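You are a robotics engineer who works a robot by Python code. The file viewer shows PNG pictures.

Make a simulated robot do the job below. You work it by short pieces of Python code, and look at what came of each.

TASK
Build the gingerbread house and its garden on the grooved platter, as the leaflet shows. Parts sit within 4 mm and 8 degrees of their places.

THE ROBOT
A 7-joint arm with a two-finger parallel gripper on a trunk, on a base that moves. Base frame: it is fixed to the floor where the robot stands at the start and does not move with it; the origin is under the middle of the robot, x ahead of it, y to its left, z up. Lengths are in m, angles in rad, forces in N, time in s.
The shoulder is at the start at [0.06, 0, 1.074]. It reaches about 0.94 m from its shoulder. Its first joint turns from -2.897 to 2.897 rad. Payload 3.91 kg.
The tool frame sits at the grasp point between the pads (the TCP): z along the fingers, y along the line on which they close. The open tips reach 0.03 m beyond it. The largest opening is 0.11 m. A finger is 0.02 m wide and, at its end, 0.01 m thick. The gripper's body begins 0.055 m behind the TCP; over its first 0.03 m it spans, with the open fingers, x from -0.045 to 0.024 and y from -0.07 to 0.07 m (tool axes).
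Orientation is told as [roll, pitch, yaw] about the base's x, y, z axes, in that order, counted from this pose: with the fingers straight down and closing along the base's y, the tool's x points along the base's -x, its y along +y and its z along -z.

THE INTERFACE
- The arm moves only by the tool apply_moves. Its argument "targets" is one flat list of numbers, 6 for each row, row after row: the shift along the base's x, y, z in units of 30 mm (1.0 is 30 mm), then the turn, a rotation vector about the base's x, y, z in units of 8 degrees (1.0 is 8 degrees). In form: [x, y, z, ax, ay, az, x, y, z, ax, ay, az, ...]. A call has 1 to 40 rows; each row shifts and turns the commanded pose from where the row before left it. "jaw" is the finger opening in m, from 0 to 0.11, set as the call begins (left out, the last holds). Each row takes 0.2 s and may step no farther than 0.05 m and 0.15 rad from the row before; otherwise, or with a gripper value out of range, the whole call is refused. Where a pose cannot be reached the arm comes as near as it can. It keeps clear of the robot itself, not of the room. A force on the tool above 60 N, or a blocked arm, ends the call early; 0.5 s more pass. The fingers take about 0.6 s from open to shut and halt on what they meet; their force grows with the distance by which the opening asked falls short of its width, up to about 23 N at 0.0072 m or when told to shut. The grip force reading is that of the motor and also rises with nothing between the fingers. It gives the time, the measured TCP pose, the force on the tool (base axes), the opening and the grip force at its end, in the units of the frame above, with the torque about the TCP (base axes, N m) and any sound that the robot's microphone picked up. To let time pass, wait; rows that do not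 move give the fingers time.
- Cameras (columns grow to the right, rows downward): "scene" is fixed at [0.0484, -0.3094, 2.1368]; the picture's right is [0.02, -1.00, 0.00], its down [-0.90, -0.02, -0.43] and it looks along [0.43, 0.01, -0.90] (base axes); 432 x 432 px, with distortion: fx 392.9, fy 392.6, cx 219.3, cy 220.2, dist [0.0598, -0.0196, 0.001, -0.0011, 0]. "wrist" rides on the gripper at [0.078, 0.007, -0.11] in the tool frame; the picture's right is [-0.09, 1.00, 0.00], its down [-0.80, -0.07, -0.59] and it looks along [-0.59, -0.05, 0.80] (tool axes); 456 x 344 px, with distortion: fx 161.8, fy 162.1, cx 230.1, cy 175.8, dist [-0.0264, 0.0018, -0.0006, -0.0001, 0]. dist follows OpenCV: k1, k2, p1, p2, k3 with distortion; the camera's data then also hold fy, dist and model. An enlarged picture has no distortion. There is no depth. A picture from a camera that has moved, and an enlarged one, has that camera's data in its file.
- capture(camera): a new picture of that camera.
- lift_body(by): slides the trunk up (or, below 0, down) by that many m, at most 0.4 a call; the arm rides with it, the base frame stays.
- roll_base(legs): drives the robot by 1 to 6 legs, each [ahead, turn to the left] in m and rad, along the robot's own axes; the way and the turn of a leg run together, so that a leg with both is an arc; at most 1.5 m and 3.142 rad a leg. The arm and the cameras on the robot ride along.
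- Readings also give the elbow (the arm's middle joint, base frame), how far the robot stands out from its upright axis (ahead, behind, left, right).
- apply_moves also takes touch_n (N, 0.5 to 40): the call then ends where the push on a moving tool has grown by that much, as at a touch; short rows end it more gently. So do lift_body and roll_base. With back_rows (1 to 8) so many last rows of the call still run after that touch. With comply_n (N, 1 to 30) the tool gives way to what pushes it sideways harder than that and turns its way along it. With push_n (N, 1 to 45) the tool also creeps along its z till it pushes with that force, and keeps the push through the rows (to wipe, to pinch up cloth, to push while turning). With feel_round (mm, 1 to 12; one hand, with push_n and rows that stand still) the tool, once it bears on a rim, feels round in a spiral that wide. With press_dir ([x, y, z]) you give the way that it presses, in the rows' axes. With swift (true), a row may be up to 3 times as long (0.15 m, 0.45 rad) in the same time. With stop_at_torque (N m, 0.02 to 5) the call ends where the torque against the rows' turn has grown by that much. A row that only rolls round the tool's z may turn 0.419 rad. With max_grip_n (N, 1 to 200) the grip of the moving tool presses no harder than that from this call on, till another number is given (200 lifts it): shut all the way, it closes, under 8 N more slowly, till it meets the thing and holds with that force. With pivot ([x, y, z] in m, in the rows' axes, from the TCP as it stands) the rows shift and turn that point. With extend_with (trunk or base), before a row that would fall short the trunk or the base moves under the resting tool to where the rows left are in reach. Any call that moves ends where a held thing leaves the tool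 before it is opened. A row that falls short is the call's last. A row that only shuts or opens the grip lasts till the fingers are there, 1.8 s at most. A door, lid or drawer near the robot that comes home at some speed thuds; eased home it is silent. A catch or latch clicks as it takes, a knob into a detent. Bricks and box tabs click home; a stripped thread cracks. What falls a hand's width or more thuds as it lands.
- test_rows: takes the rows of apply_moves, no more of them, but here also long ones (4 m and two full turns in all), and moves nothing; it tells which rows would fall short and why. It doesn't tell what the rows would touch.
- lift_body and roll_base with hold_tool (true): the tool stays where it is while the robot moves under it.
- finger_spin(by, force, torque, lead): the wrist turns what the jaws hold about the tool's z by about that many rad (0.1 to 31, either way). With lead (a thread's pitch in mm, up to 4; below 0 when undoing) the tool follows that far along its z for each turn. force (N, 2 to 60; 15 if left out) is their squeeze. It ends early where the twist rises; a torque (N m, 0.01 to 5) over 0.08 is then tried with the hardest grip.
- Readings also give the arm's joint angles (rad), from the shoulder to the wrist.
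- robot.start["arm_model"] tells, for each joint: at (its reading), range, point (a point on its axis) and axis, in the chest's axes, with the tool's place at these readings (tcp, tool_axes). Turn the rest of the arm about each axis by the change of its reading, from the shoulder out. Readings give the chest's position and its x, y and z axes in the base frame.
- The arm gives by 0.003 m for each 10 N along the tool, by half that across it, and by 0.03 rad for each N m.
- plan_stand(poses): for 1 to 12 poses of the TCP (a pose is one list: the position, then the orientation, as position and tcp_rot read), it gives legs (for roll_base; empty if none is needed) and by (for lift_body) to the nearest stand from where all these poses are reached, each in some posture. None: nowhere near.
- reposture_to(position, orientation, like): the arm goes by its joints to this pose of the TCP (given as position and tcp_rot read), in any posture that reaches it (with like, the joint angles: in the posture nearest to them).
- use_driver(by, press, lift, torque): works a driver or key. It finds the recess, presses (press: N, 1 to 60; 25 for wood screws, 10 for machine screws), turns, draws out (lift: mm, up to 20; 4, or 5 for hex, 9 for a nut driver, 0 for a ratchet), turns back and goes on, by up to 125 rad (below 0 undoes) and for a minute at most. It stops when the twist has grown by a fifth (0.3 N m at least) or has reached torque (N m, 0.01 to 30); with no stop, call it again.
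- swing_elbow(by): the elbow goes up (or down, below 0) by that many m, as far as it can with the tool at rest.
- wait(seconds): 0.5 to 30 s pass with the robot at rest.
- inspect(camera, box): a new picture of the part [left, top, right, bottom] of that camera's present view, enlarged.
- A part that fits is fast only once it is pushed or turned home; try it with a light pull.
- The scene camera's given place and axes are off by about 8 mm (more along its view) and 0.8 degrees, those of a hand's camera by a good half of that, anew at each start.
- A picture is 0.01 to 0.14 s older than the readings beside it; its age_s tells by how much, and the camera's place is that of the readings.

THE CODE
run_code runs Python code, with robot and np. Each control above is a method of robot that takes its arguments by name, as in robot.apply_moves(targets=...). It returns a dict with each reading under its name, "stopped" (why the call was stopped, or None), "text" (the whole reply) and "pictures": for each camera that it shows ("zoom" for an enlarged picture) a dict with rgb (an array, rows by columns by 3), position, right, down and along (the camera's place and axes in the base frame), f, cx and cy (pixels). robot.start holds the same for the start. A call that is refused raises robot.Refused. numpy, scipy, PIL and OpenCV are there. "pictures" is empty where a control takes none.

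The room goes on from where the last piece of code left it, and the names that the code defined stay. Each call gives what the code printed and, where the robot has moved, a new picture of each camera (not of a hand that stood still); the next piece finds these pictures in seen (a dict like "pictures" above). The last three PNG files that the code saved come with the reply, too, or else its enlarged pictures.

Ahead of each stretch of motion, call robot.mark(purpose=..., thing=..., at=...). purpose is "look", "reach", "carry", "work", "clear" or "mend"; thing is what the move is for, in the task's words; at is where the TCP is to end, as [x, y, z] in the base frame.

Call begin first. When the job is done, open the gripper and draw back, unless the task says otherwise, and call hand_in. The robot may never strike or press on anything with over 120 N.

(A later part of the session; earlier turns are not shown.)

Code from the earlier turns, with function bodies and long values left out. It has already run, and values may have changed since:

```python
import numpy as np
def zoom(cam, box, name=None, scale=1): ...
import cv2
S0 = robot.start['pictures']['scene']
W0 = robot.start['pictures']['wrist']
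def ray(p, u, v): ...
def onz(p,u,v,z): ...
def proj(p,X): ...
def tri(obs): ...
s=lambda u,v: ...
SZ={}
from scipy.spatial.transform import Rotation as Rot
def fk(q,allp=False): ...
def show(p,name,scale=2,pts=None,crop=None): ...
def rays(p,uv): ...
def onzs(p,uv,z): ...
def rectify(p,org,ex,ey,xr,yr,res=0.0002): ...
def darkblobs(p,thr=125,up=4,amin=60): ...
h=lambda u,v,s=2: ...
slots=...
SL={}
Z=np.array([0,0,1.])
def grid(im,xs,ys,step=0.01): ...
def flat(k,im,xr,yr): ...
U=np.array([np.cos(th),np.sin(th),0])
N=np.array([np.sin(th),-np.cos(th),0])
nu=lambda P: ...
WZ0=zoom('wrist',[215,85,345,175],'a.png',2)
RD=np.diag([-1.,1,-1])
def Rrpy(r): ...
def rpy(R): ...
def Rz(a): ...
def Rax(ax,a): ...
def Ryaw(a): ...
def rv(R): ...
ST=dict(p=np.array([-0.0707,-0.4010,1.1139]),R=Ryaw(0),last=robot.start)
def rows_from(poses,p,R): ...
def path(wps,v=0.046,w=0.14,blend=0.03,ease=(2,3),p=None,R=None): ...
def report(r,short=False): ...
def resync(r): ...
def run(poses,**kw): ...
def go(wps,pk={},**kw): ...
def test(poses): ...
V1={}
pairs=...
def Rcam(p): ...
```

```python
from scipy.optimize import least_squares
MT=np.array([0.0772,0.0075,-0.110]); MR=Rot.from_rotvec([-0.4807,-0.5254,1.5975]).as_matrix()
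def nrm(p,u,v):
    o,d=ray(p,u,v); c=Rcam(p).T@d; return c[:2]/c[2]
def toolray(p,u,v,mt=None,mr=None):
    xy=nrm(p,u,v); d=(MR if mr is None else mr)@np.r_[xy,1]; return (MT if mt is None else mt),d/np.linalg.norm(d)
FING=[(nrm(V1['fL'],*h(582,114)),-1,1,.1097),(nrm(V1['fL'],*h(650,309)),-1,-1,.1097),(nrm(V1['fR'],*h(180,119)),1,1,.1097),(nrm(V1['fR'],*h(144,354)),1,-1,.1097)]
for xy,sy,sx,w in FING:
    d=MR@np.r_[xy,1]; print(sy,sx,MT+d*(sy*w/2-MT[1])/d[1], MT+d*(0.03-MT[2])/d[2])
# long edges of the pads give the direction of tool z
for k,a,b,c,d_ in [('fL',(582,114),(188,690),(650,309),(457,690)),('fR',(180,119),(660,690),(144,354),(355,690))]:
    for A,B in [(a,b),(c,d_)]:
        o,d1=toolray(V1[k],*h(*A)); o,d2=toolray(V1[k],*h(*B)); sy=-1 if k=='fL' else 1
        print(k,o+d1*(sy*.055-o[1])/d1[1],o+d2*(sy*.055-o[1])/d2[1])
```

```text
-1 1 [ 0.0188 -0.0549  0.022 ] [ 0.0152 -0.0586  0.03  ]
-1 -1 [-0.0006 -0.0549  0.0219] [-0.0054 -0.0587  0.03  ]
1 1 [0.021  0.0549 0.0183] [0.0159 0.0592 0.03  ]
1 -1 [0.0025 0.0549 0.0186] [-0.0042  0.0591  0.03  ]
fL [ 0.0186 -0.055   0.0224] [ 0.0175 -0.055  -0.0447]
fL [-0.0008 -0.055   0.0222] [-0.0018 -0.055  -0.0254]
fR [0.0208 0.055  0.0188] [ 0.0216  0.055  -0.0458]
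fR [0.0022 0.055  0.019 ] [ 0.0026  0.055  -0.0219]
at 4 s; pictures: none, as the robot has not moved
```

```python
VIEWS={}   # name -> dict(p,R): tool pose estimate for wrist views
OBS=[]     # (point, view, xy normalised, sigma rad)
def toolpose(r,pic,cmd=None):
    Rm=Rrpy(r['tcp_rot']); pm=np.array(r['position'])
    pf,Rf=fk(np.array(r['joint angles'])); C=np.array(r['chest axes']).T; u,_,vt=np.linalg.svd(C); C=u@vt
    pf=C@pf+np.array(r['chest position']); Rf=C@Rf
    Rc=Rcam(pic)@MR.T; pc=np.array(pic['position'])-Rc@MT
    return dict(read=(pm,Rm),fk=(pf,Rf),cam=(pc,Rc),cmd=cmd)
def addview(name,r,pic,cmd=None,usecmd=True):
    d=toolpose(r,pic,cmd); ks=['read','fk','cam']+(['cmd'] if cmd is not None and usecmd else [])
    VIEWS[name]=dict(p=np.mean([d[k][0] for k in ks],0),R=Rot.from_matrix(np.array([d[k][1] for k in ks])).mean().as_matrix(),all=d)
addview('v0',robot.start,W0); addview('v1',ST['last'],V1['full'],(ST['p'].copy(),ST['R'].copy()),False)
def ob(pt,view,pic,u,v,sc=2,sig=0.6):
    OBS.append((pt,view,nrm(pic,*h(u,v,sc)),sig/pic['f']))
for k,(a,b) in pairs.items():
    ob(k,'s',SZ[a[0]],*a[1:]); ob(k,'v1',V1[b[0]],*b[1:])
ob('platBR','s',SZ['platR'],733,429); ob('platBR','v1',V1['plat'],36,397)
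ob('foot','s',SZ['foot'],472,428,sig=2); ob('foot','v0',WZ0,153,411,sig=2)
ob('bscrew','s',SZ['foot'],170,661); ob('bscrew','v0',WZ0,371,309)
PLANE={'cross':'zp','platBR':'zp','boardFL':'zb','boardBL':'zb','roofN_FL':'zb','roofN_FR':'zb','foot':'floor'}
SC_R=Rcam(S0); SC_P=np.array(S0['position'])
CAL=dict(x=np.zeros(12))
def campose(view,x,dv=None):
    if view=='s': return SC_P+SC_R@x[0:3], SC_R@Rot.from_rotvec(x[3:6]).as_matrix()
    mt=MT+MR@x[6:9]; mr=MR@Rot.from_rotvec(x[9:12]).as_matrix()
    if view=='tool': return mt,mr
    V=VIEWS[view]; p,R=V['p'],V['R']
    if dv is not None: p=p+dv[:3]; R=Rot.from_rotvec(dv[3:]).as_matrix()@R
    return p+R@mt,R@mr
def BA(verbose=True,sp=0.0006,sr=0.002):
    pts=sorted({o[0] for o in OBS}); vs=sorted({o[1] for o in OBS}-{'s'}); pl=['zp','zb']
    X0=[]
    for k in pts:
        rs=[]
        for o in OBS:
            if o[0]==k:
                p,R=campose(o[1],CAL['x']); d=R@np.r_[o[2],1]; rs.append((p,d/np.linalg.norm(d)))
        X0.append(tri(rs)[0] if len(rs)>1 else rs[0][0]+rs[0][1]*(.86-rs[0][0][2])/rs[0][1][2])
    nv=len(vs); x0=np.r_[CAL['x'],.86,.86,0,0,np.zeros(6*nv),np.ravel(X0)]
    pi={k:i for i,k in enumerate(pts)}
    oi=np.array([pi[o[0]] for o in OBS]); ov=np.array([(['s']+vs).index(o[1]) for o in OBS]); oxy=np.array([o[2] for o in OBS]); osg=np.array([o[3] for o in OBS])
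    def f(x,det=False):
        dv=x[16:16+6*nv].reshape(-1,6); X=x[16+6*nv:].reshape(-1,3)
        cp=[campose('s',x)]+[campose(v,x,dv[i]) for i,v in enumerate(vs)]
        CP=np.array([c[0] for c in cp]); CR=np.array([c[1] for c in cp])
        c=np.einsum('nij,ni->nj',CR[ov],X[oi]-CP[ov]); ro=(c[:,:2]/c[:,2:]-oxy)/osg[:,None]
        mt,mr=campose('tool',x); rf=[]
        for xy,sy,sx,w in FING:
            c=mr.T@(np.array([sx*(.01+x[14]),sy*w/2,.03+x[15]])-mt); rf+=list((c[:2]/c[2]-xy)/0.0012)
        rp=[(X[pi[k],2]-{'zp':x[12],'zb':x[13],'floor':0}[v])/0.0001 for k,v in PLANE.items() if k in pi]
        pr=np.r_[x[:3]/[.006,.006,.014],x[3:6]/.010,x[6:9]/[.004,.004,.008],x[9:12]/.006,x[14]/.0005,x[15]/.001,(dv/np.r_[[sp]*3,[sr]*3]).ravel()]
        if det: return ro,np.array(rf),dv,X
        return np.r_[ro.ravel(),rf,rp,pr]
    sol=least_squares(f,x0,x_scale=0.001,loss='soft_l1',f_scale=3)
    x=sol.x; ro,rf,dv,X=f(x,True); cov=np.linalg.inv(sol.jac.T@sol.jac); sd=np.sqrt(np.diag(cov))
    CAL.update(x=x[:12].copy(),zp=x[12],zb=x[13],X={k:X[pi[k]] for k in pts},dv={v:dv[i] for i,v in enumerate(vs)})
    print('cost',round(sol.cost,1),'scene',np.round(x[:6]*1000,1),'wrist',np.round(x[6:12]*1000,1),'sd',np.round(sd[6:12]*1000,1),'zp zb',x[12:14],sd[12:14],'fing',np.round(x[14:16]*1000,2))
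    print('finger res',np.round(rf,1))
    for i,v in enumerate(vs): print(v,np.round(dv[i]*1000,1))
    for o,r_ in zip(OBS,ro):
        if np.abs(r_).max()>2.5: print('  res',o[0],o[1],np.round(r_,1))
    if verbose:
        for k in pts: print(k,CAL['X'][k],nu(CAL['X'][k]))
def fix(pic,view):
    p,R=campose(view,CAL['x'],CAL.get('dv',{}).get(view)); q=dict(pic); q.update(position=p,right=R[:,0],down=R[:,1],along=R[:,2]); return q
BA()
for z in [CAL['zb']-.02]:
    print(nu(onz(fix(V1['board'],'v1'),*h(553,0),z)),nu(onz(fix(V1['board'],'v1'),*h(868,693),z)))
```

```text
cost 8.6 scene [-3.4 -4.1  2.4 10.2 -3.8 -8.5] wrist [-0.7  2.  13.6 -4.9  3.6  7.1] sd [0.5 0.8 0.8 3.6 3.2 1.6] zp zb [0.8709 0.863 ] [0.0049 0.0046] fing [-0.49 -0.06]
finger res [-0.3  0.3  0.4 -0.6 -0.3 -0.3  0.2  0.7]
v0 [ 0.   0.   0.   0.3 -0.1  0.1]
v1 [-0.  -0.1 -0.   0.3 -0.2 -0.1]
boardBL [ 0.8588 -0.4095  0.863 ] [ 0.9368 -0.1659  0.863 ]
boardFL [ 0.4528 -0.3006  0.863 ] [ 0.5165 -0.1692  0.863 ]
bscrew [ 0.2128 -0.1854  0.2451] [ 0.2545 -0.122   0.2451]
cross [0.6071 0.0069 0.8709] [0.5833 0.1684 0.8709]
foot [ 0.3996 -0.38   -0.    ] [ 0.4864 -0.2598 -0.    ]
platBR [ 0.7544 -0.1503  0.8709] [0.7672 0.0561 0.8709]
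roofN_FL [ 0.729  -0.3998  0.863 ] [ 0.8091 -0.1911  0.863 ]
roofN_FR [ 0.6891 -0.5473  0.863 ] [ 0.81  -0.344  0.863]
wave1L [ 0.7255 -0.4072  0.9379] [ 0.8077 -0.1992  0.9379]
wave1R [ 0.6913 -0.5395  0.9362] [ 0.81   -0.3359  0.9362]
waveFL [ 0.7989 -0.4271  0.9369] [ 0.8838 -0.1988  0.9369]
waveFR [ 0.7637 -0.5588  0.9367] [ 0.8849 -0.3351  0.9367]
[ 0.477  -0.2217  0.843 ] [ 0.4767 -0.0461  0.843 ]
at 4 s; pictures: none, as the robot has not moved
```

```python
def layout(pr=True):
    global SL,PL,PO,Pd,Qd,U,N
    zp,zb=CAL['zp'],CAL['zb']; SL={}; angs=[]
    for k,(im,a,b) in slots.items():
        A=onz(fix(SZ[im],'s'),*h(*a),zb); B=onz(fix(SZ[im],'s'),*h(*b),zb); SL[k]=(A,B); angs.append(np.arctan2(*(A-B)[[1,0]]))
    C=np.array([(SL[k][0]+SL[k][1])/2 for k in SL])
    th=np.mean([np.arctan2(*(SL[a][0]-SL[b][1])[[1,0]]) for a,b in [('roofF','wallF'),('roofN','wallN'),('D1','door')]])
    U=np.array([np.cos(th),np.sin(th),0]); N=np.array([np.sin(th),-np.cos(th),0])
    if pr:
        print('board heading',np.degrees(th))
        for k,(A,B) in SL.items(): print(k,nu((A+B)/2),round(np.linalg.norm(A-B),4))
    B=[]
    for k in ['house','garden']:
        for c in darkblobs(SZ[k]):
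            P=onzs(fix(SZ[k],'s'),c,zp)[:,:2]; M=cv2.moments((P*1000).astype(np.float32))
            r=cv2.minAreaRect((P*1000).astype(np.float32))
            if M['m00']>100 and min(r[1])>5: B.append((k,np.array([M['m10']/M['m00']/1000,M['m01']/M['m00']/1000,zp]),M['m00'],sorted(r[1])))
    gs=sorted([b for b in B if b[0]=='house' and b[3][1]>110],key=lambda b:b[1][0]); cr=sorted([b for b in B if 28<b[3][0]<36],key=lambda b:b[1][1])
    PO=(gs[0][1]+gs[1][1])/2; Qd=cr[1][1]-cr[0][1]; Qd/=np.linalg.norm(Qd); Pd=np.cross(Qd,Z)
    if pr:
        print('PO',PO,nu(PO),'P heading',np.degrees(np.arctan2(Pd[1],Pd[0])))
        for b in B: print(b[0],np.round([(b[1]-PO)@Pd*1000,(b[1]-PO)@Qd*1000],1),np.round(b[3],1),nu(b[1]))
layout()
fs=lambda k:fix(SZ[k],'s')
for k,im,uv,dz in [('purpleF','wall',(631,307),.004),('red1','treeL',(113,537),.004),('yel1','treeL',(163,674),.004)]:
    print(k,nu(onz(fs(im),*h(*uv),CAL['zb']+dz)))
fS=fix(S0,'s')
for n,uv,z in [('leaf L',(374,443),.845),('leaf R',(680,522),.845),('wall0',(130,246),.845),('wall1',(1290,530),.845)]: print(n,nu(onz(fS,*s(*uv),z)))
for z in [1.0,1.05,1.1,1.15]: print(nu(onz(fS,*s(372,209),z)),nu(onz(fS,*s(718,292),z)))
for z in [1.3,1.4,1.5,1.6]: print(nu(onz(fS,*s(1070,220),z)))
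show(SZ['post'],'a.png')
```

```text
board heading 75.0083203954746
roofF [ 0.8827 -0.2742  0.863 ] 0.1523
roofN [ 0.8074 -0.274   0.863 ] 0.1527
gabF [ 0.8831 -0.4348  0.863 ] 0.1233
gabN [ 0.8075 -0.4344  0.863 ] 0.1232
D1 [ 0.722  -0.2337  0.863 ] 0.039
L1 [ 0.7218 -0.4244  0.863 ] 0.0389
L2 [ 0.7215 -0.5203  0.863 ] 0.0386
wallF [ 0.8827 -0.6056  0.863 ] 0.0973
wallN [ 0.8072 -0.6057  0.863 ] 0.0972
door [ 0.7219 -0.6257  0.863 ] 0.0369
PO [0.7846 0.0245 0.8709] [0.7515 0.2266 0.8709] P heading -34.80747784929579
house [-155.9  -23.9] [20.2 20.3] [0.5968 0.257  0.8709]
house [-125.7  -23.9] [20.  20.4] [0.6252 0.2467 0.8709]
house [-95.5 -42.1] [12.6 12.8] [0.6474 0.2195 0.8709]
house [-125.7   24.3] [20.2 20.3] [0.6415 0.2921 0.8709]
house [-95.5  42.3] [12.7 12.8] [0.676  0.2988 0.8709]
house [-68.4   0.1] [ 7.8 35.2] [0.6872 0.2499 0.8709]
house [-55.3   0. ] [  7.8 121.5] [0.6995 0.2454 0.8709]
house [  0.  -55.7] [ 7.9 95.7] [0.7326 0.1742 0.8709]
house [ 0.2 55.8] [ 7.9 95.7] [0.7706 0.2791 0.8709]
house [55.3 -0. ] [  7.9 121.6] [0.8035 0.2079 0.8709]
garden [-135.8 -115.3] [31.3 31.5] [0.5847 0.1642 0.8709]
garden [-186.   -23.8] [20.1 20.3] [0.5684 0.2673 0.8709]
garden [-155.8  -23.9] [20.1 20.3] [0.5968 0.257  0.8709]
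garden [-186.    24.4] [20.2 20.3] [0.5848 0.3126 0.8709]
garden [-125.7  -23.9] [20.2 20.2] [0.6252 0.2468 0.8709]
garden [-155.9   24.4] [20.1 20.3] [0.6132 0.3024 0.8709]
garden [-95.5 -42. ] [12.6 12.8] [0.6474 0.2195 0.8709]
garden [-125.7   24.3] [20.1 20.4] [0.6415 0.2921 0.8709]
garden [-95.5  42.4] [12.8 12.8] [0.676  0.2989 0.8709]
garden [-68.4   0.2] [ 7.8 35.3] [0.6872 0.25   0.8709]
garden [-135.8  115.7] [31.3 31.3] [0.663  0.3816 0.8709]
garden [-55.3   0.1] [  7.8 121.6] [0.6995 0.2455 0.8709]
purpleF [ 0.893  -0.6766  0.867 ]
red1 [ 0.6341 -0.3983  0.867 ]
yel1 [ 0.5986 -0.4202  0.867 ]
leaf L [0.9296 0.3566 0.845 ]
leaf R [ 0.9299 -0.0678  0.845 ]
wall0 [1.1463 0.8216 0.845 ]
wall1 [ 1.1412 -0.8124  0.845 ]
[1.1762 0.4249 1.    ] [ 1.1743 -0.0428  1.    ]
[1.1302 0.3938 1.05  ] [ 1.1284 -0.0533  1.05  ]
[1.0842 0.3627 1.1   ] [ 1.0824 -0.0638  1.1   ]
[1.0382 0.3316 1.15  ] [ 1.0365 -0.0743  1.15  ]
[ 1.0792 -0.4023  1.3   ]
[ 0.9657 -0.3878  1.4   ]
[ 0.8523 -0.3734  1.5   ]
[ 0.7388 -0.359   1.6   ]
at 4 s; pictures: a.png
```

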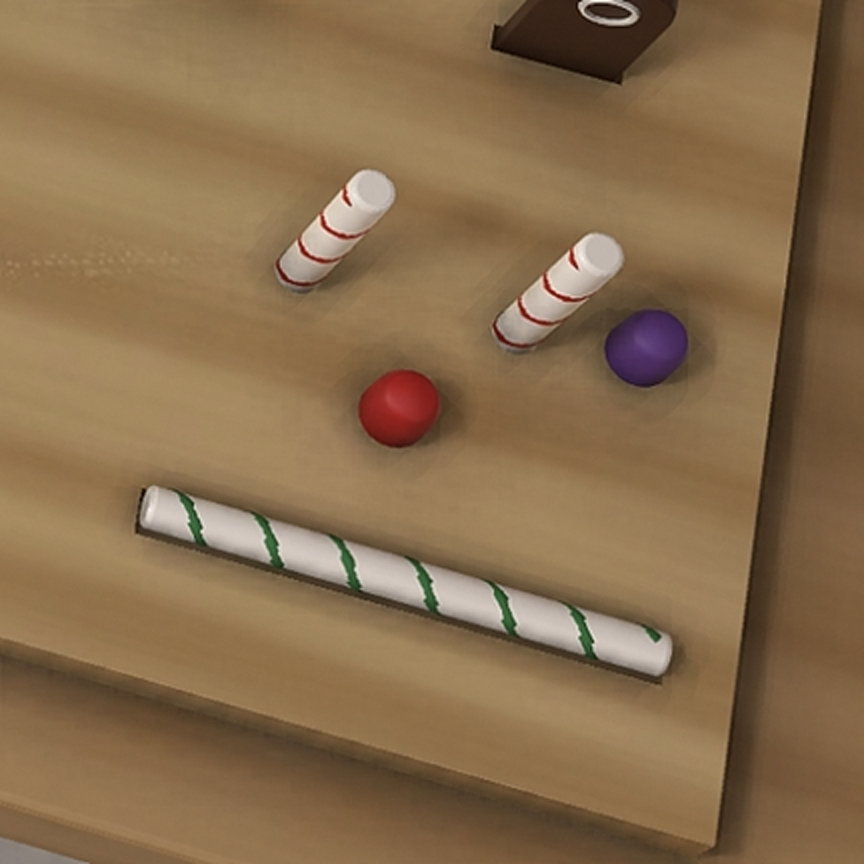

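```python
fin=0.725*N-0.465*U+1.235*Z
robot.mark(purpose='reach',thing='stand at the table',at=list(fin))
r=robot.lift_body(by=0.085); print(r['text'])
r=robot.roll_base(legs=[[0,-1.5708],[0.1003,0],[0.1595*1.309,1.309]]); print(r['text'])
b=r['robot x, y, heading']; print(nu(np.array([b[0],b[1],0])),np.degrees(b[2]), nu(np.array(r['chest position'])))
```

```text
time_s: 5.3
position: [0.5191, -0.2479, 1.2339]
tcp_rot: [0.002, -0.003, 0.797]
contact_force: [-0.6, -0.1, -0.2]
wrist_torque: [0.02, 0.0, -0.01]
width: 0.1097
finger_force: 0.1
joint angles: [0.431, 0.379, -0.091, 1.468, 0.038, 1.297, -1.323]
elbow: [0.2187, -0.0762, 1.4995]
trunk travel left (down, up): [-0.604, 0.006]
robot x, y, heading: [0.0009, 0.0024, 0.0]
stands out: [0.577, 0.25, 0.258, 0.324]
chest position: [0.0005, 0.0004, 1.1593]
chest axes: [[1.0, 0.0, -0.0001], [0.0, 1.0, 0.0], [0.0001, 0.0, 1.0]]
time_s: 13.6
position: [0.5597, -0.6257, 1.2351]
tcp_rot: [-0.001, -0.001, 0.55]
contact_force: [0.1, 0.1, 0.0]
wrist_torque: [-0.01, -0.02, -0.01]
width: 0.1097
finger_force: 0.1
joint angles: [0.431, 0.379, -0.091, 1.468, 0.035, 1.295, -1.325]
elbow: [0.3124, -0.3853, 1.4979]
trunk travel left (down, up): [-0.604, 0.006]
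robot x, y, heading: [0.1182, -0.2561, -0.25]
stands out: [0.577, 0.255, 0.258, 0.324]
chest position: [0.1169, -0.2566, 1.1589]
chest axes: [[0.9691, -0.2468, 0.0002], [0.2468, 0.9691, 0.0002], [-0.0003, -0.0001, 1.0]]
[ 0.1804 -0.2168  0.    ] -14.32394487827058 [ 0.1793 -0.2176  1.1589]
at 14 s; pictures: scene, wrist
```

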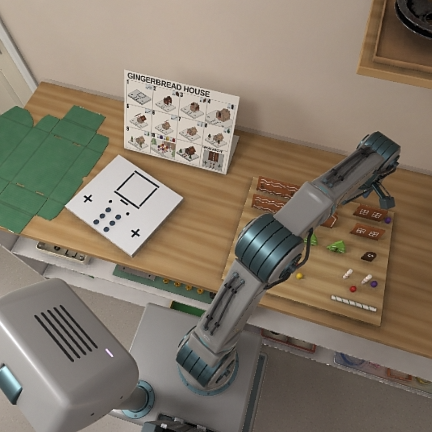

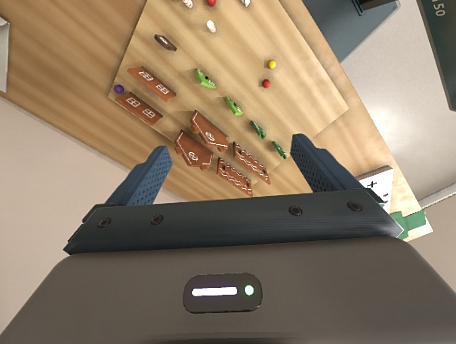

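```python
resync(r); ST['last']=r
V2={'full':seen['wrist']}; addview('v2',r,V2['full'])
print({k:(v[0],rpy(v[1])) for k,v in VIEWS['v2']['all'].items() if v is not None})
V2['wall']=zoom('wrist',[100,30,220,130],'a.png',2)
V2['gab']=zoom('wrist',[165,105,295,200],'b.png',2)
V2['front']=zoom('wrist',[225,10,375,150],'c.png',2)
V2['post']=zoom('wrist',[140,0,260,60])
V2['plat']=zoom('wrist',[345,160,435,240])
```

```text
{'read': (array([ 0.5597, -0.6257,  1.2351]), array([-0.001, -0.001,  0.55 ])), 'fk': (array([ 0.5586, -0.6264,  1.2347]), array([-0.0012, -0.0006,  0.5505])), 'cam': (array([ 0.5611, -0.6269,  1.2352]), array([-0.0006, -0.0013,  0.553 ]))}
at 14 s; pictures: a.png, b.png, c.png
```

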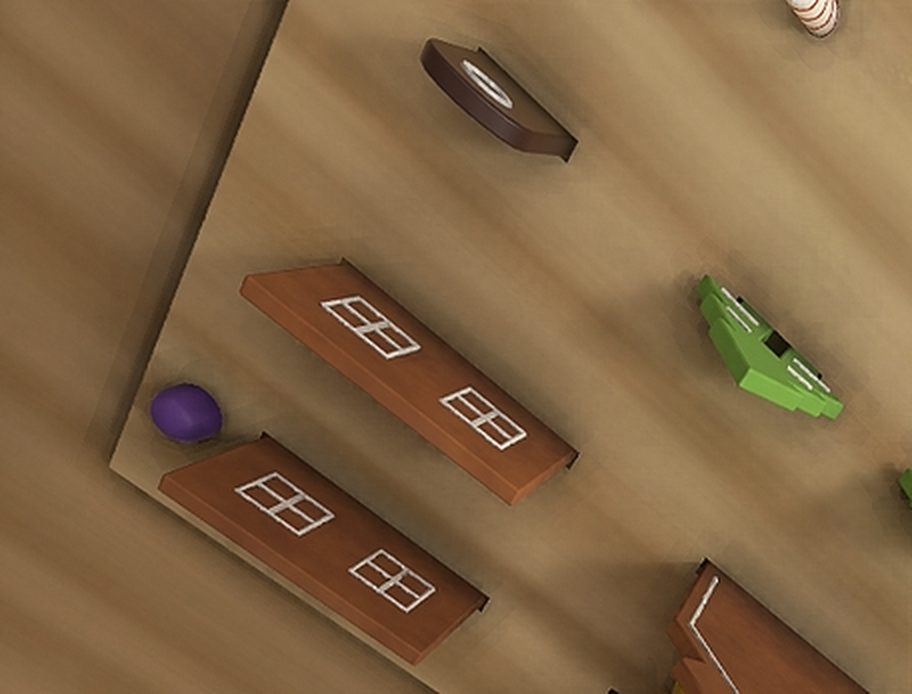

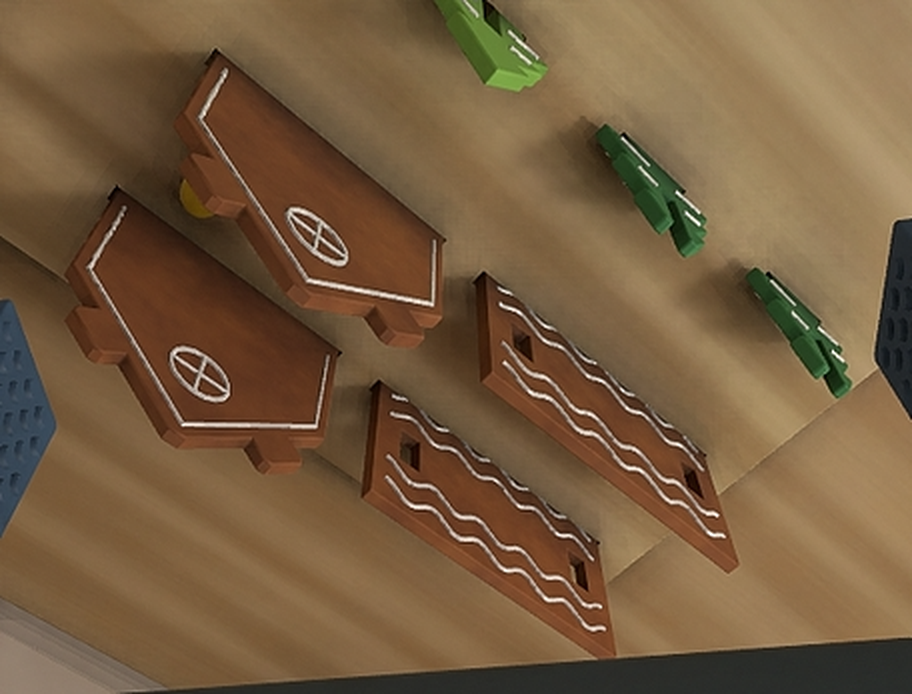

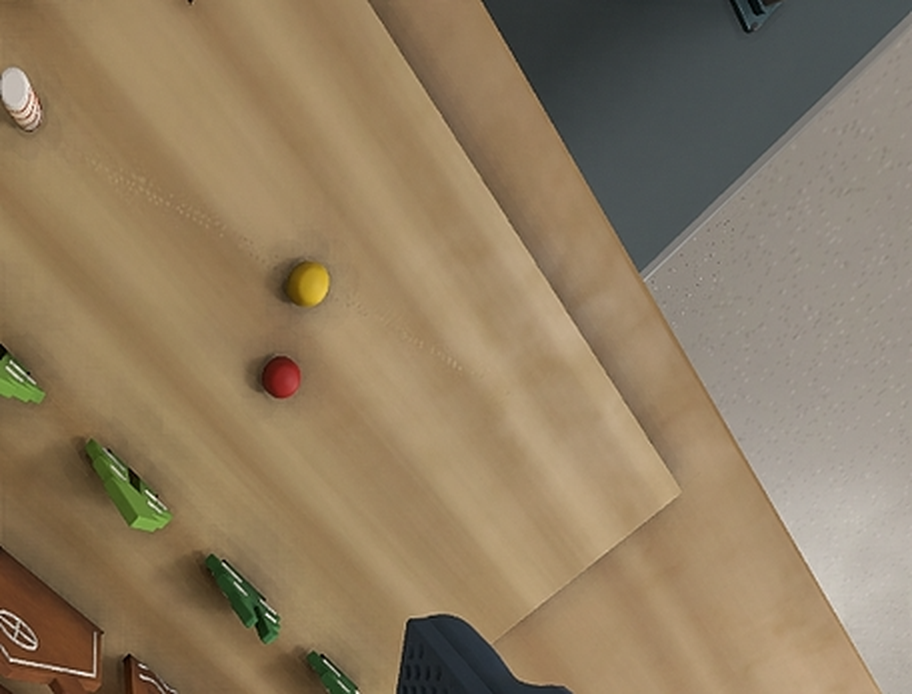

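```python
for k,a,b in [('wFl',('wall',354,205),('wall',392,580)),('wFr',('wall',499,242),('wall',284.5,504)),('wNl',('wall',317,429),('wall',483,418)),('wNr',('wall',466,468),('wall',370,326)),
 ('ring',('wall',429,729),('wall',486,84)),('gNw',('gable',397,437),('gab',317,236)),('gFw',('gable',446,214),('gab',200,374)),
 ('wallN_FR',('wall',515,546),('wall',344,258)),('wallN_FL',('wall',182,458),('wall',580,455)),('wallF_FR',('wall',546,323),('wall',265,432)),('wallF_FL',('wall',220,238),('wall',489,598)),
 ('door_FR',('wall',442,801),('wall',481,47)),('door_FL',('wall',312,766),('wall',578,142)),('boardBR',('wall',707,206),('wall',110,466)),
 ('gabN_FR',('gable',532,629),('gab',216,48)),('gabN_FL',('gable',125,520),('gab',446,238)),('gabF_FR',('gable',576,413),('gab',117,185)),('gabF_FL',('gable',177,309),('gab',342,352))]:
    ob(k,'s',SZ[a[0]],*a[1:]); ob(k,'v2',V2[b[0]],*b[1:])
    if '_F' in k or 'board' in k: PLANE[k]='zb'
ob('roofN_FR','v2',V2['gab'],484,271); ob('boardFL','v2',V2['front'],681,492)
BA(); layout()
print(nu(onz(fix(V2['front'],'v2'),*h(483,0),CAL['zb']-.018)),nu(onz(fix(V2['front'],'v2'),*h(880,693),CAL['zb']-.018)))
show(V2['plat'],'a.png')
```

```text
cost 17.1 scene [-0.  -3.9  6.5 10.  -6.6 -6.6] wrist [-1.   1.8 13.5 -6.5  5.8  7.9] sd [0.4 0.7 0.8 3.  2.1 1.4] zp zb [0.8727 0.8635] [0.0024 0.0019] fing [-0.48 -0.08]
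finger res [-0.3  0.4  0.4 -0.5 -0.2 -0.4  0.1  0.6]
v0 [-0.   0.1  0.   0.7  0.3  0.3]
v1 [-0.1 -0.2 -0.3  0.5  0.2 -1.3]
v2 [ 0.1  0.1  0.3  0.  -0.9  0.6]
boardBL [ 0.8569 -0.4086  0.8635] [ 0.9334 -0.173   0.8635]
boardBR [ 0.7218 -0.9107  0.8635] [ 0.9328 -0.6929  0.8635]
boardFL [ 0.4526 -0.3     0.8635] [ 0.5148 -0.1727  0.8635]
bscrew [ 0.2136 -0.1828  0.2462] [ 0.2536 -0.1214  0.2462]
cross [0.6064 0.0064 0.8727] [0.5841 0.163  0.8727]
door_FL [ 0.539  -0.7703  0.8635] [ 0.7199 -0.6047  0.8635]
door_FR [ 0.5293 -0.8056  0.8635] [ 0.7197 -0.6412  0.8635]
foot [ 0.4002 -0.3764 -0.    ] [ 0.4839 -0.26   -0.    ]
gFw [ 0.7378 -0.646   0.9547] [ 0.8798 -0.4332  0.9547]
gNw [ 0.6662 -0.6266  0.9533] [ 0.8056 -0.433   0.9533]
gabF_FL [ 0.7545 -0.587   0.8635] [ 0.8807 -0.3719  0.8635]
gabF_FR [ 0.7223 -0.7054  0.8635] [ 0.8802 -0.4946  0.8635]
gabN_FL [ 0.6818 -0.5674  0.8635] [ 0.8054 -0.3717  0.8635]
gabN_FR [ 0.6498 -0.6856  0.8635] [ 0.805  -0.4942  0.8635]
platBR [ 0.7529 -0.1504  0.8727] [0.7662 0.0494 0.8727]
ring [ 0.5342 -0.7883  0.9069] [ 0.7199 -0.6233  0.9069]
roofN_FL [ 0.7276 -0.3988  0.8635] [ 0.806  -0.197   0.8635]
roofN_FR [ 0.6876 -0.5456  0.8635] [ 0.8053 -0.3492  0.8635]
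wFl [ 0.7031 -0.793   0.894 ] [ 0.8843 -0.5841  0.894 ]
wFr [ 0.6947 -0.8362  0.8889] [ 0.8874 -0.628   0.8889]
wNl [ 0.6286 -0.7721  0.8976] [ 0.8069 -0.5832  0.8976]
wNr [ 0.6166 -0.8122  0.8998] [ 0.8057 -0.625   0.8998]
wallF_FL [ 0.7066 -0.7636  0.8635] [ 0.8801 -0.5549  0.8635]
wallF_FR [ 0.6813 -0.8567  0.8635] [ 0.8797 -0.6513  0.8635]
wallN_FL [ 0.6342 -0.744   0.8635] [ 0.805  -0.5546  0.8635]
wallN_FR [ 0.6089 -0.8374  0.8635] [ 0.8048 -0.6514  0.8635]
wave1L [ 0.724  -0.4064  0.9384] [ 0.8045 -0.2053  0.9384]
wave1R [ 0.69   -0.5382  0.9362] [ 0.8057 -0.3414  0.9362]
waveFL [ 0.7971 -0.4263  0.9372] [ 0.8803 -0.2056  0.9372]
waveFR [ 0.7621 -0.5574  0.9367] [ 0.8803 -0.3413  0.9367]
board heading 74.88643850786863
roofF [ 0.8812 -0.2714  0.8635] 0.1517
roofN [ 0.8062 -0.2714  0.8635] 0.1521
gabF [ 0.8815 -0.4314  0.8635] 0.1227
gabN [ 0.8063 -0.4311  0.8635] 0.1226
D1 [ 0.7212 -0.2314  0.8635] 0.0388
L1 [ 0.721  -0.4213  0.8635] 0.0387
L2 [ 0.7208 -0.5167  0.8635] 0.0384
wallF [ 0.8811 -0.6013  0.8635] 0.0967
wallN [ 0.806  -0.6015  0.8635] 0.0967
door [ 0.7212 -0.6216  0.8635] 0.0367
PO [0.7833 0.0239 0.8727] [0.75   0.2273 0.8727] P heading -34.86643171875403
house [-155.2  -23.8] [20.1 20.3] [0.5959 0.2573 0.8727]
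house [-125.1  -23.8] [20.  20.3] [0.6241 0.2471 0.8727]
house [-95.1 -41.9] [12.6 12.8] [0.6463 0.22   0.8727]
house [-125.2   24.3] [20.1 20.3] [0.6404 0.2924 0.8727]
house [-95.1  42.3] [12.7 12.8] [0.6747 0.2992 0.8727]
house [-68.1   0.1] [ 7.8 35.2] [0.686  0.2504 0.8727]
house [-55.1   0.1] [  7.8 121.2] [0.6982 0.2459 0.8727]
house [  0.  -55.6] [ 7.9 95.2] [0.7312 0.1749 0.8727]
house [ 0.2 55.6] [ 7.8 95.3] [0.769  0.2796 0.8727]
house [55.1 -0.1] [  7.8 121.3] [0.8018 0.2086 0.8727]
garden [-135.2 -115. ] [31.2 31.4] [0.5839 0.1647 0.8727]
garden [-185.2  -23.7] [20.  20.3] [0.5676 0.2676 0.8727]
garden [-155.2  -23.7] [20.  20.3] [0.5959 0.2574 0.8727]
garden [-185.2   24.4] [20.2 20.2] [0.5839 0.3129 0.8727]
garden [-125.1  -23.8] [20.1 20.2] [0.6242 0.2472 0.8727]
garden [-155.2   24.4] [20.  20.3] [0.6121 0.3027 0.8727]
garden [-95.1 -41.9] [12.6 12.8] [0.6463 0.22   0.8727]
garden [-125.1   24.4] [20.1 20.3] [0.6404 0.2925 0.8727]
garden [-95.1  42.3] [12.8 12.8] [0.6747 0.2993 0.8727]
garden [-68.1   0.2] [ 7.8 35.3] [0.686  0.2505 0.8727]
garden [-135.2  115.6] [31.2 31.2] [0.6618 0.3818 0.8727]
garden [-55.1   0.1] [  7.8 121.3] [0.6982 0.246  0.8727]
[ 0.475  -0.4344  0.8455] [0.4766 0.0879 0.8455]
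at 14 s; pictures: a.png
```

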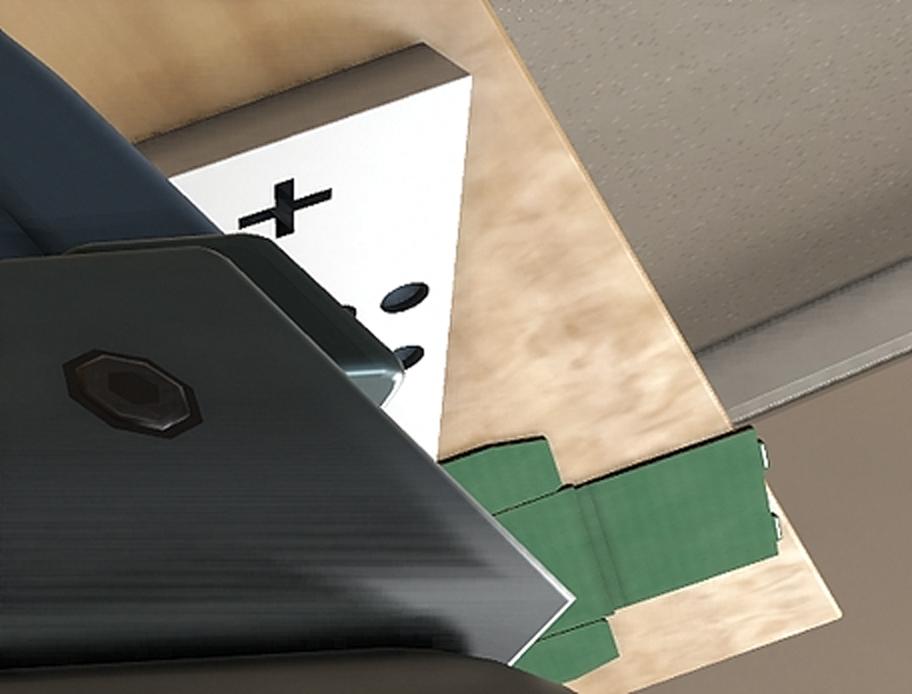

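```python
TH=np.arctan2(U[1],U[0])
def W(n,u,z): return n*N+u*U+z*Z
tgt=W(0.8102,-0.431,1.045)
robot.mark(purpose='reach',thing='gable wall',at=list(tgt))
r=robot.roll_base(legs=[[0.025,-0.012]]); print(r['text'])
b=r['robot x, y, heading']; print(nu(np.array([b[0],b[1],0])),np.degrees(b[2]), nu(np.array(r['chest position'])))
resync(r)
ps=path([(W(0.80,-0.435,1.12),Ryaw(TH-0.1)),(tgt,Ryaw(TH))],v=0.04)
test(ps)
r=run(ps,jaw=0.04)
```

```text
time_s: 15.1
position: [0.5799, -0.6361, 1.2345]
tcp_rot: [-0.002, 0.0, 0.541]
contact_force: [1.2, -0.5, -0.3]
wrist_torque: [0.0, 0.02, -0.01]
width: 0.1097
finger_force: 0.1
joint angles: [0.431, 0.379, -0.089, 1.468, 0.035, 1.295, -1.325]
elbow: [0.3345, -0.3916, 1.4989]
trunk travel left (down, up): [-0.604, 0.006]
robot x, y, heading: [0.1387, -0.263, -0.262]
stands out: [0.578, 0.258, 0.258, 0.324]
chest position: [0.143, -0.2632, 1.1587]
chest axes: [[0.966, -0.2585, -0.0002], [0.2585, 0.966, 0.0], [0.0002, -0.0001, 1.0]]
[ 0.2025 -0.2177  0.    ] -15.01149423242757 [ 0.2067 -0.2168  1.1587]
every row is in reach
t 17.5 stop: None | pos [ 0.6697 -0.6281  1.0456] err mm [-0.1 -0.8  0.6] rot err mrad [2. 4. 2.] F [0.6, 0.0, -0.9] T [0.04, -0.01, 0.02] w 0.0406 0.1
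    joint angles: [0.436, 0.719, 0.089, 1.464, -0.072, 0.963, -1.899] | joints allow a turn about the tool's z of: [5.585, -1.745] | chest position: [0.1427, -0.2631, 1.1587]
at 17 s; pictures: scene, wrist
```

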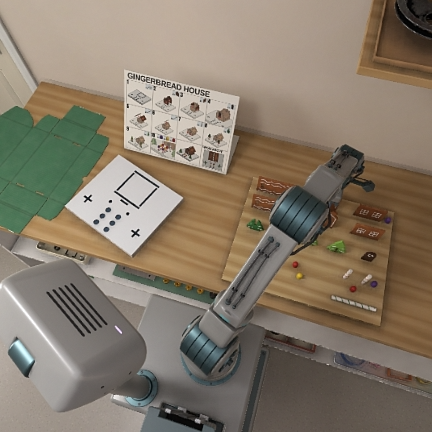

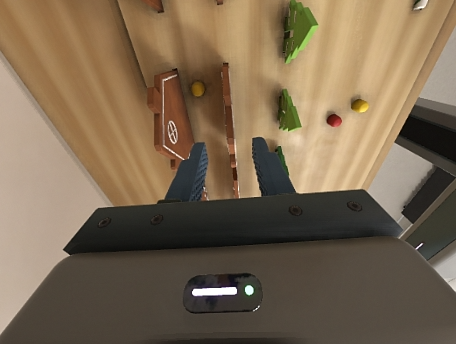

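```python
def look(name,boxes,files='abc'):
    D={'full':robot.capture(camera='wrist')['pictures']['wrist']}
    addview(name,ST['last'],D['full'],(ST['p'].copy(),ST['R'].copy()),False)
    for i,(k,b) in enumerate(boxes.items()):
        D[k]=zoom('wrist',b,files[i]+'.png' if i<len(files) else None,2)
    for k,v in VIEWS[name]['all'].items(): print(k,np.round((v[0]-ST['p'])*1000,1),np.round(rv(v[1]@ST['R'].T)*1000,1))
    return D
V3=look('v3',dict(g=[140,50,260,140],fing=[185,125,285,200],tree=[260,0,380,140]))
```

```text
read [-0.1 -0.8  0.6] [2.  3.6 2. ]
fk [ 1.3 -1.4  0.7] [0.3 1.3 2.7]
cam [ 1.8 -0.1  0.2] [2.4 1.4 2.3]
cmd [0. 0. 0.] [0. 0. 0.]
at 17 s; pictures: a.png, b.png, c.png
```

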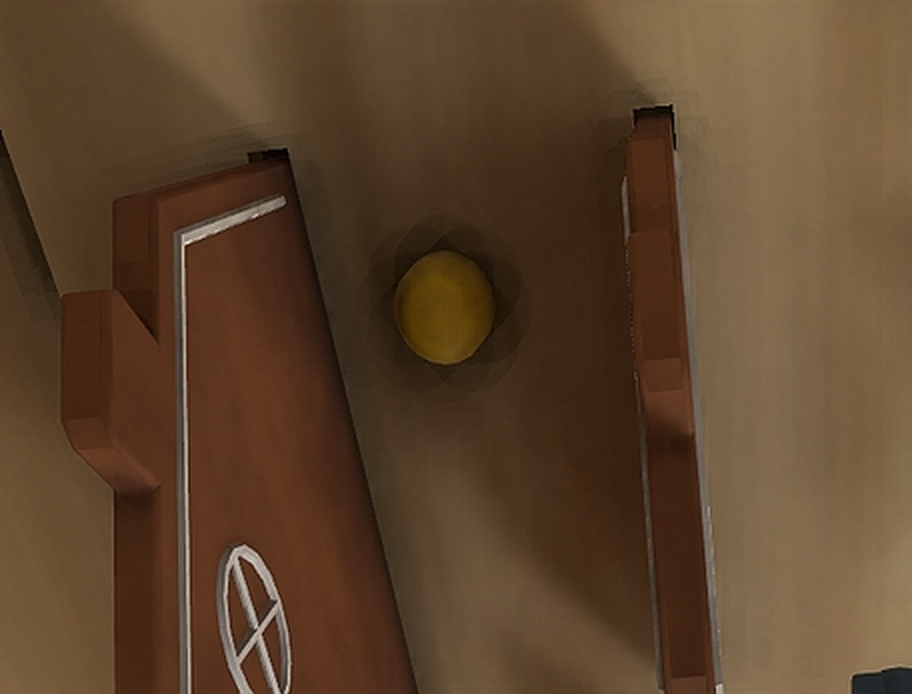

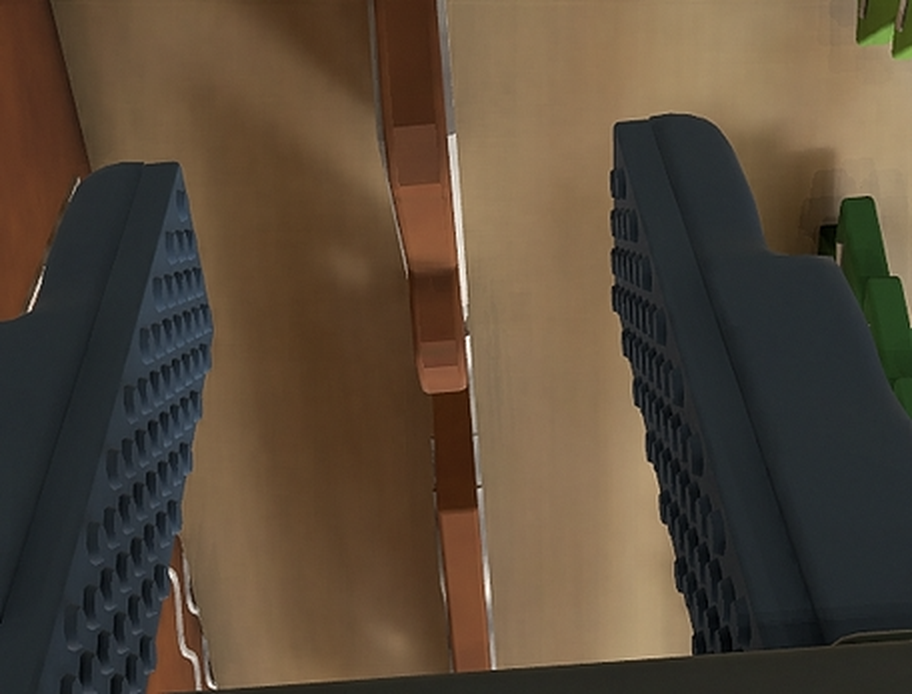

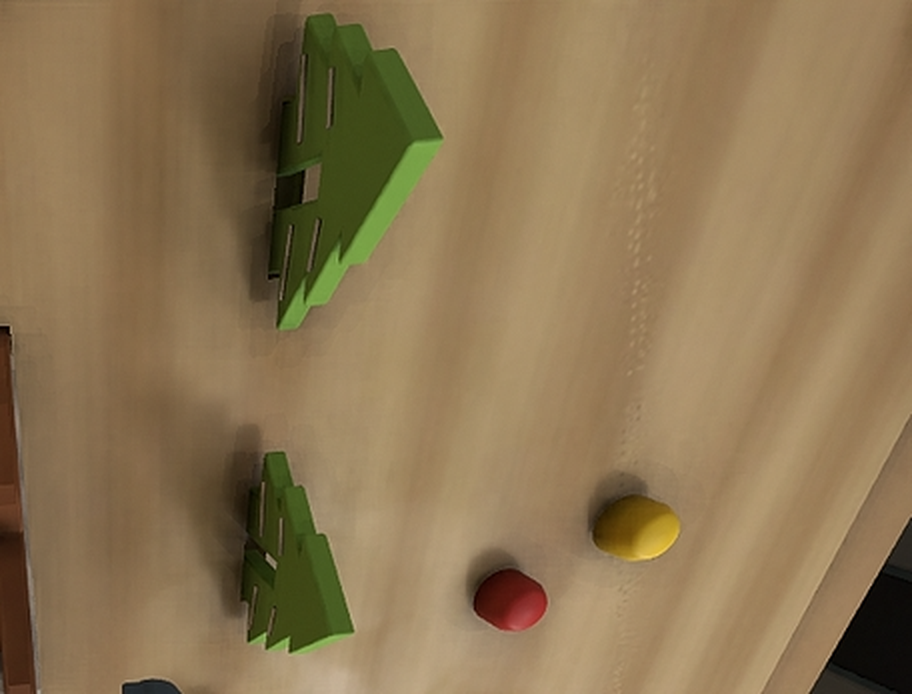

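```python
ob('gabN_FR','v3',V3['g'],673,106); ob('gabF_FR','v3',V3['g'],289,148); ob('gFw','v3',V3['g'],254,635,sig=1.2)
def blobc(p,col,seed,rad=60,sc=2):
    im=p['rgb'].astype(float); R_,G_,B_=im[...,0],im[...,1],im[...,2]; S_=R_+G_+B_+1
    m={'red':(R_/S_>0.56)&(G_/S_<0.25),'yellow':(B_/S_<0.15)&(G_/R_.clip(1)>0.62),'purple':(B_>G_*1.25)&(R_>G_*1.05)}[col].astype(np.uint8)
    m=cv2.morphologyEx(m,cv2.MORPH_CLOSE,np.ones((5,5),np.uint8))
    n,lab,st,ce=cv2.connectedComponentsWithStats(m); c0=np.array(h(*seed,sc))
    i=min([i for i in range(1,n) if st[i,4]>40],key=lambda i:np.linalg.norm(ce[i]-c0))
    cs,_=cv2.findContours((lab==i).astype(np.uint8),cv2.RETR_EXTERNAL,cv2.CHAIN_APPROX_NONE); hull=cv2.convexHull(cs[0]); M=cv2.moments(hull)
    return np.array([M['m10']/M['m00'],M['m01']/M['m00']]),hull[:,0]
for k,col,lst in [('red1','red',[('s',SZ['treeL'],(113,537)),('v2',V2['front'],(281,377)),('v3',V3['tree'],(510,600))]),('yel1','yellow',[('s',SZ['treeL'],(163,674)),('v2',V2['front'],(308,284)),('v3',V3['tree'],(636,528))])]:
    for v,p,sd in lst:
        c,_=blobc(p,col,sd); print(k,v,c*2+.5); ob(k,v,p,*c,sc=1,sig=1.2)
FING+=[(nrm(V3['fing'],*h(179,163)),-1,1,.0403),(nrm(V3['fing'],*h(614,123)),1,1,.0403)]
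BA(False); layout(False)
for k in ['gabN_FR','gabF_FR','red1','yel1']: print(k,nu(CAL['X'][k]))
def tray(p,u,v):
    mt,mr=campose('tool',CAL['x']); return toolray(p,*h(u,v),mt,mr)
def tz(p,u,v,z):
    o,d=tray(p,u,v); return o+d*(z-o[2])/d[2]
def ty(p,u,v,y):
    o,d=tray(p,u,v); return o+d*(y-o[1])/d[1]
def tx(p,u,v,x):
    o,d=tray(p,u,v); return o+d*(x-o[0])/d[0]
print('cam in tool',campose('tool',CAL['x'])[0])
print('slot',tz(V3['g'],634,109,.182),tz(V3['g'],673,106,.182))
print('apex',tz(V3['fing'],386,127,.05),tz(V3['fing'],445,124,.05),tz(V3['fing'],393,186,.05),tz(V3['fing'],450,182,.05))
```

```text
red1 s [114.171  535.7242]
red1 v2 [280.9333 377.2126]
red1 v3 [509.8117 599.9378]
yel1 s [163.8754 673.4263]
yel1 v2 [305.6196 283.5881]
yel1 v3 [634.8661 527.1036]
cost 28.5 scene [ 0.5 -4.7  8.2  9.6 -7.  -6.8] wrist [-1.   1.6 13.7 -7.   5.5  7.9] sd [0.3 0.7 0.8 2.5 1.9 1.3] zp zb [0.8732 0.8644] [0.0022 0.0015] fing [-0.5  -0.08]
finger res [-0.8  0.6 -0.  -0.3  0.2 -0.2  0.5  0.7  3.4 -0.9 -3.1  0.3]
v0 [-0.   0.1  0.   0.8  0.3  0.4]
v1 [-0.1 -0.2 -0.2  0.1  0.1 -1.1]
v2 [ 0.2  0.4  0.4  0.7 -0.8  1. ]
v3 [-0.1 -0.2 -0.2 -0.2 -0.4 -0.2]
gabN_FR [ 0.8058 -0.4921  0.8644]
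gabF_FR [ 0.8805 -0.4922  0.8645]
red1 [ 0.6332 -0.3954  0.871 ]
yel1 [ 0.5978 -0.4171  0.8711]
cam in tool [ 0.0679  0.0057 -0.0999]
slot [ 0.0606 -0.0024  0.182 ] [0.0604 0.0051 0.182 ]
apex [ 0.0024 -0.0017  0.05  ] [0.0021 0.0047 0.05  ] [-0.0047 -0.0016  0.05  ] [-0.0048  0.0047  0.05  ]
at 17 s; pictures: none, as the robot has not moved
```

```python
def BA(verbose=True,sp=0.0008,sr=0.0015):
    pts=sorted({o[0] for o in OBS}); vs=sorted({o[1] for o in OBS}-{'s'})
    X0=[]
    for k in pts:
        if k in CAL.get('X',{}): X0.append(CAL['X'][k]); continue
        rs=[]
        for o in OBS:
            if o[0]==k:
                p,R=campose(o[1],CAL['x']); d=R@np.r_[o[2],1]; rs.append((p,d/np.linalg.norm(d)))
        X0.append(tri(rs)[0] if len(rs)>1 and k not in PLANE else rs[0][0]+rs[0][1]*(.87-rs[0][0][2])/rs[0][1][2])
    nv=len(vs); x0=np.r_[CAL['x'],CAL['zp'],CAL['zb'],0,0,0,np.zeros(6*nv),np.ravel(X0)]; K=17
    pi={k:i for i,k in enumerate(pts)}
    oi=np.array([pi[o[0]] for o in OBS]); ov=np.array([(['s']+vs).index(o[1]) for o in OBS]); oxy=np.array([o[2] for o in OBS]); osg=np.array([o[3] for o in OBS])
    VP=np.array([VIEWS[v]['p'] for v in vs]); VR=np.array([VIEWS[v]['R'] for v in vs])
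    fxy=np.array([f_[0] for f_ in FING]); fa=np.array([f_[1:] for f_ in FING])
    pk=[(pi[k],['zp','zb','floor'].index(v)) for k,v in PLANE.items() if k in pi]; pk=np.array(pk)
    def f(x,det=False):
        dv=x[K:K+6*nv].reshape(-1,6); X=x[K+6*nv:].reshape(-1,3)
        mt,mr=campose('tool',x); sP,sR=campose('s',x); R=Rot.from_rotvec(dv[:,3:]).as_matrix()@VR
        CP=np.vstack([sP,VP+dv[:,:3]+R@mt]); CR=np.concatenate([sR[None],R@mr])
        c=np.einsum('nij,ni->nj',CR[ov],X[oi]-CP[ov]); ro=(c[:,:2]/c[:,2:]-oxy)/osg[:,None]
        c=(np.stack([fa[:,1]*(.01+x[14]),fa[:,0]*(fa[:,2]/2+x[16]),np.full(len(fa),.03+x[15])],1)-mt)@mr; rf=((c[:,:2]/c[:,2:]-fxy)/0.0012).ravel()
        rp=(X[pk[:,0],2]-np.array([x[12],x[13],0])[pk[:,1]])/0.0001
        pr=np.r_[x[:3]/[.006,.006,.014],x[3:6]/.010,x[6:9]/[.004,.004,.008],x[9:12]/.006,x[14]/.0007,x[15]/.0015,x[16]/.001,(dv/np.r_[[sp]*3,[sr]*3]).ravel()]
        if det: return ro,rf,dv,X
        return np.r_[ro.ravel(),rf,rp,pr]
    sol=least_squares(f,x0,x_scale=0.001,loss='soft_l1',f_scale=3,max_nfev=60)
    x=sol.x; ro,rf,dv,X=f(x,True); cov=np.linalg.inv(sol.jac.T@sol.jac); sd=np.sqrt(np.diag(cov))
    CAL.update(x=x[:12].copy(),zp=x[12],zb=x[13],X={k:X[pi[k]] for k in pts},dv={v:dv[i] for i,v in enumerate(vs)})
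    print('cost',round(sol.cost,1),'n',len(OBS),'scene',np.round(x[:6]*1000,1),'wrist',np.round(x[6:12]*1000,1),'sd',np.round(sd[6:12]*1000,1),'zp zb',x[12:14],sd[12:14],'fing',np.round(x[14:17]*1000,2))
    print('finger res',np.round(rf,1))
    for i,v in enumerate(vs): print(v,np.round(dv[i]*1000,1))
    for o,r_ in zip(OBS,ro):
        if np.abs(r_).max()>2.5: print('  res',o[0],o[1],np.round(r_,1))
    if verbose:
        for k in pts: print(k,CAL['X'][k],nu(CAL['X'][k]))
BA(False); layout(False)
print('cam in tool',campose('tool',CAL['x'])[0])
sl=(tz(V3['g'],634,109,.182)+tz(V3['g'],673,106,.182))/2
ap=np.mean([tz(V3['fing'],386,127,.05),tz(V3['fing'],445,124,.05),tz(V3['fing'],393,186,.05),tz(V3['fing'],450,182,.05)],0)
print('slot end',sl,'apex',ap)
# apex by two views
A=tri([ray(fix(SZ['gable'],'s'),*h(433,355)),ray(fix(V2['gab'],'v2'),*h(301,297)),ray(fix(V3['fing'],'v3'),*h(418,154))]); print(nu(A[0]),A[1],A[0][2]-CAL['zb'])
print(nu(ST['p']),nu((SL['gabN'][0]+SL['gabN'][1])/2))
```

```text
cost 18.5 n 71 scene [ 0.5 -4.5  5.4 10.  -6.3 -6.7] wrist [-0.9  2.  11.1 -7.4  4.8  7.7] sd [0.3 0.9 1.3 2.6 1.8 1.3] zp zb [0.8754 0.8666] [0.0026 0.002 ] fing [-0.35 -0.07  0.92]
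finger res [-0.4  0.6  0.3 -0.6 -0.3 -0.1  0.1  0.5  0.1 -0.5  0.1  0.1]
v0 [-0.1  0.1  0.   0.4  0.2  0.2]
v1 [-0.1 -0.3 -0.3  0.3  0.1 -0.8]
v2 [ 0.4  0.3  0.6  0.2 -0.5  0.9]
v3 [-0.4 -0.1 -0.3 -0.1 -0.1 -0.2]
cam in tool [ 0.0691  0.0059 -0.1022]
slot end [0.0616 0.0013 0.182 ] apex [-0.0011  0.0016  0.05  ]
[ 0.8095 -0.4314  0.9979] [np.float64(0.0001690100734295785), np.float64(0.000537348641326639), np.float64(0.0005459818767778036)] 0.13125820021722878
[ 0.8102 -0.4311  1.045 ] [ 0.8057 -0.4318  0.8666]
at 17 s; pictures: none, as the robot has not moved
```

```python
g=ST['p']-0.0014*N+0.0004*U; g[2]=0.992
robot.mark(purpose='reach',thing='gable wall',at=list(g))
r=go([(g,Ryaw(TH))],dict(v=0.025,ease=(1,2)),jaw=0.03)
def hold(n=1): return [(ST['p'].copy(),ST['R'].copy())]*n
r=run(hold(1),jaw=0.0)
V4=look('v4',dict(fing=[185,110,285,185],g=[190,30,270,110]))
```

```text
t 18.6 stop: None | pos [ 0.6681 -0.6278  0.9924] err mm [-0.5 -1.2  0.4] rot err mrad [2. 4. 2.] F [0.3, 0.7, -0.5] T [0.0, -0.02, 0.0] w 0.0305 0.0
    joint angles: [0.436, 0.792, 0.087, 1.499, -0.082, 0.857, -1.892] | joints allow a turn about the tool's z of: [5.585, -1.745] | chest position: [0.1429, -0.2632, 1.1587]
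t 19.2 stop: None | pos [ 0.6681 -0.6278  0.9924] err mm [-0.5 -1.2  0.4] rot err mrad [1. 3. 2.] F [-0.2, 0.2, -0.2] T [-0.02, -0.04, 0.03] w 0.0065 23.0
    mean force: [0.31, -0.13, 0.11] | joint angles: [0.436, 0.791, 0.087, 1.499, -0.082, 0.855, -1.892] | joints allow a turn about the tool's z of: [5.585, -1.745] | chest position: [0.1428, -0.2631, 1.1587]
read [-0.5 -1.2  0.4] [0.8 2.9 2. ]
fk [ 1.2 -1.5  1. ] [-0.1  0.   2.5]
cam [ 1.3 -0.6  0.3] [2.1 0.3 0.5]
cmd [0. 0. 0.] [0. 0. 0.]
at 19 s; pictures: scene, wrist, a.png, b.png
```

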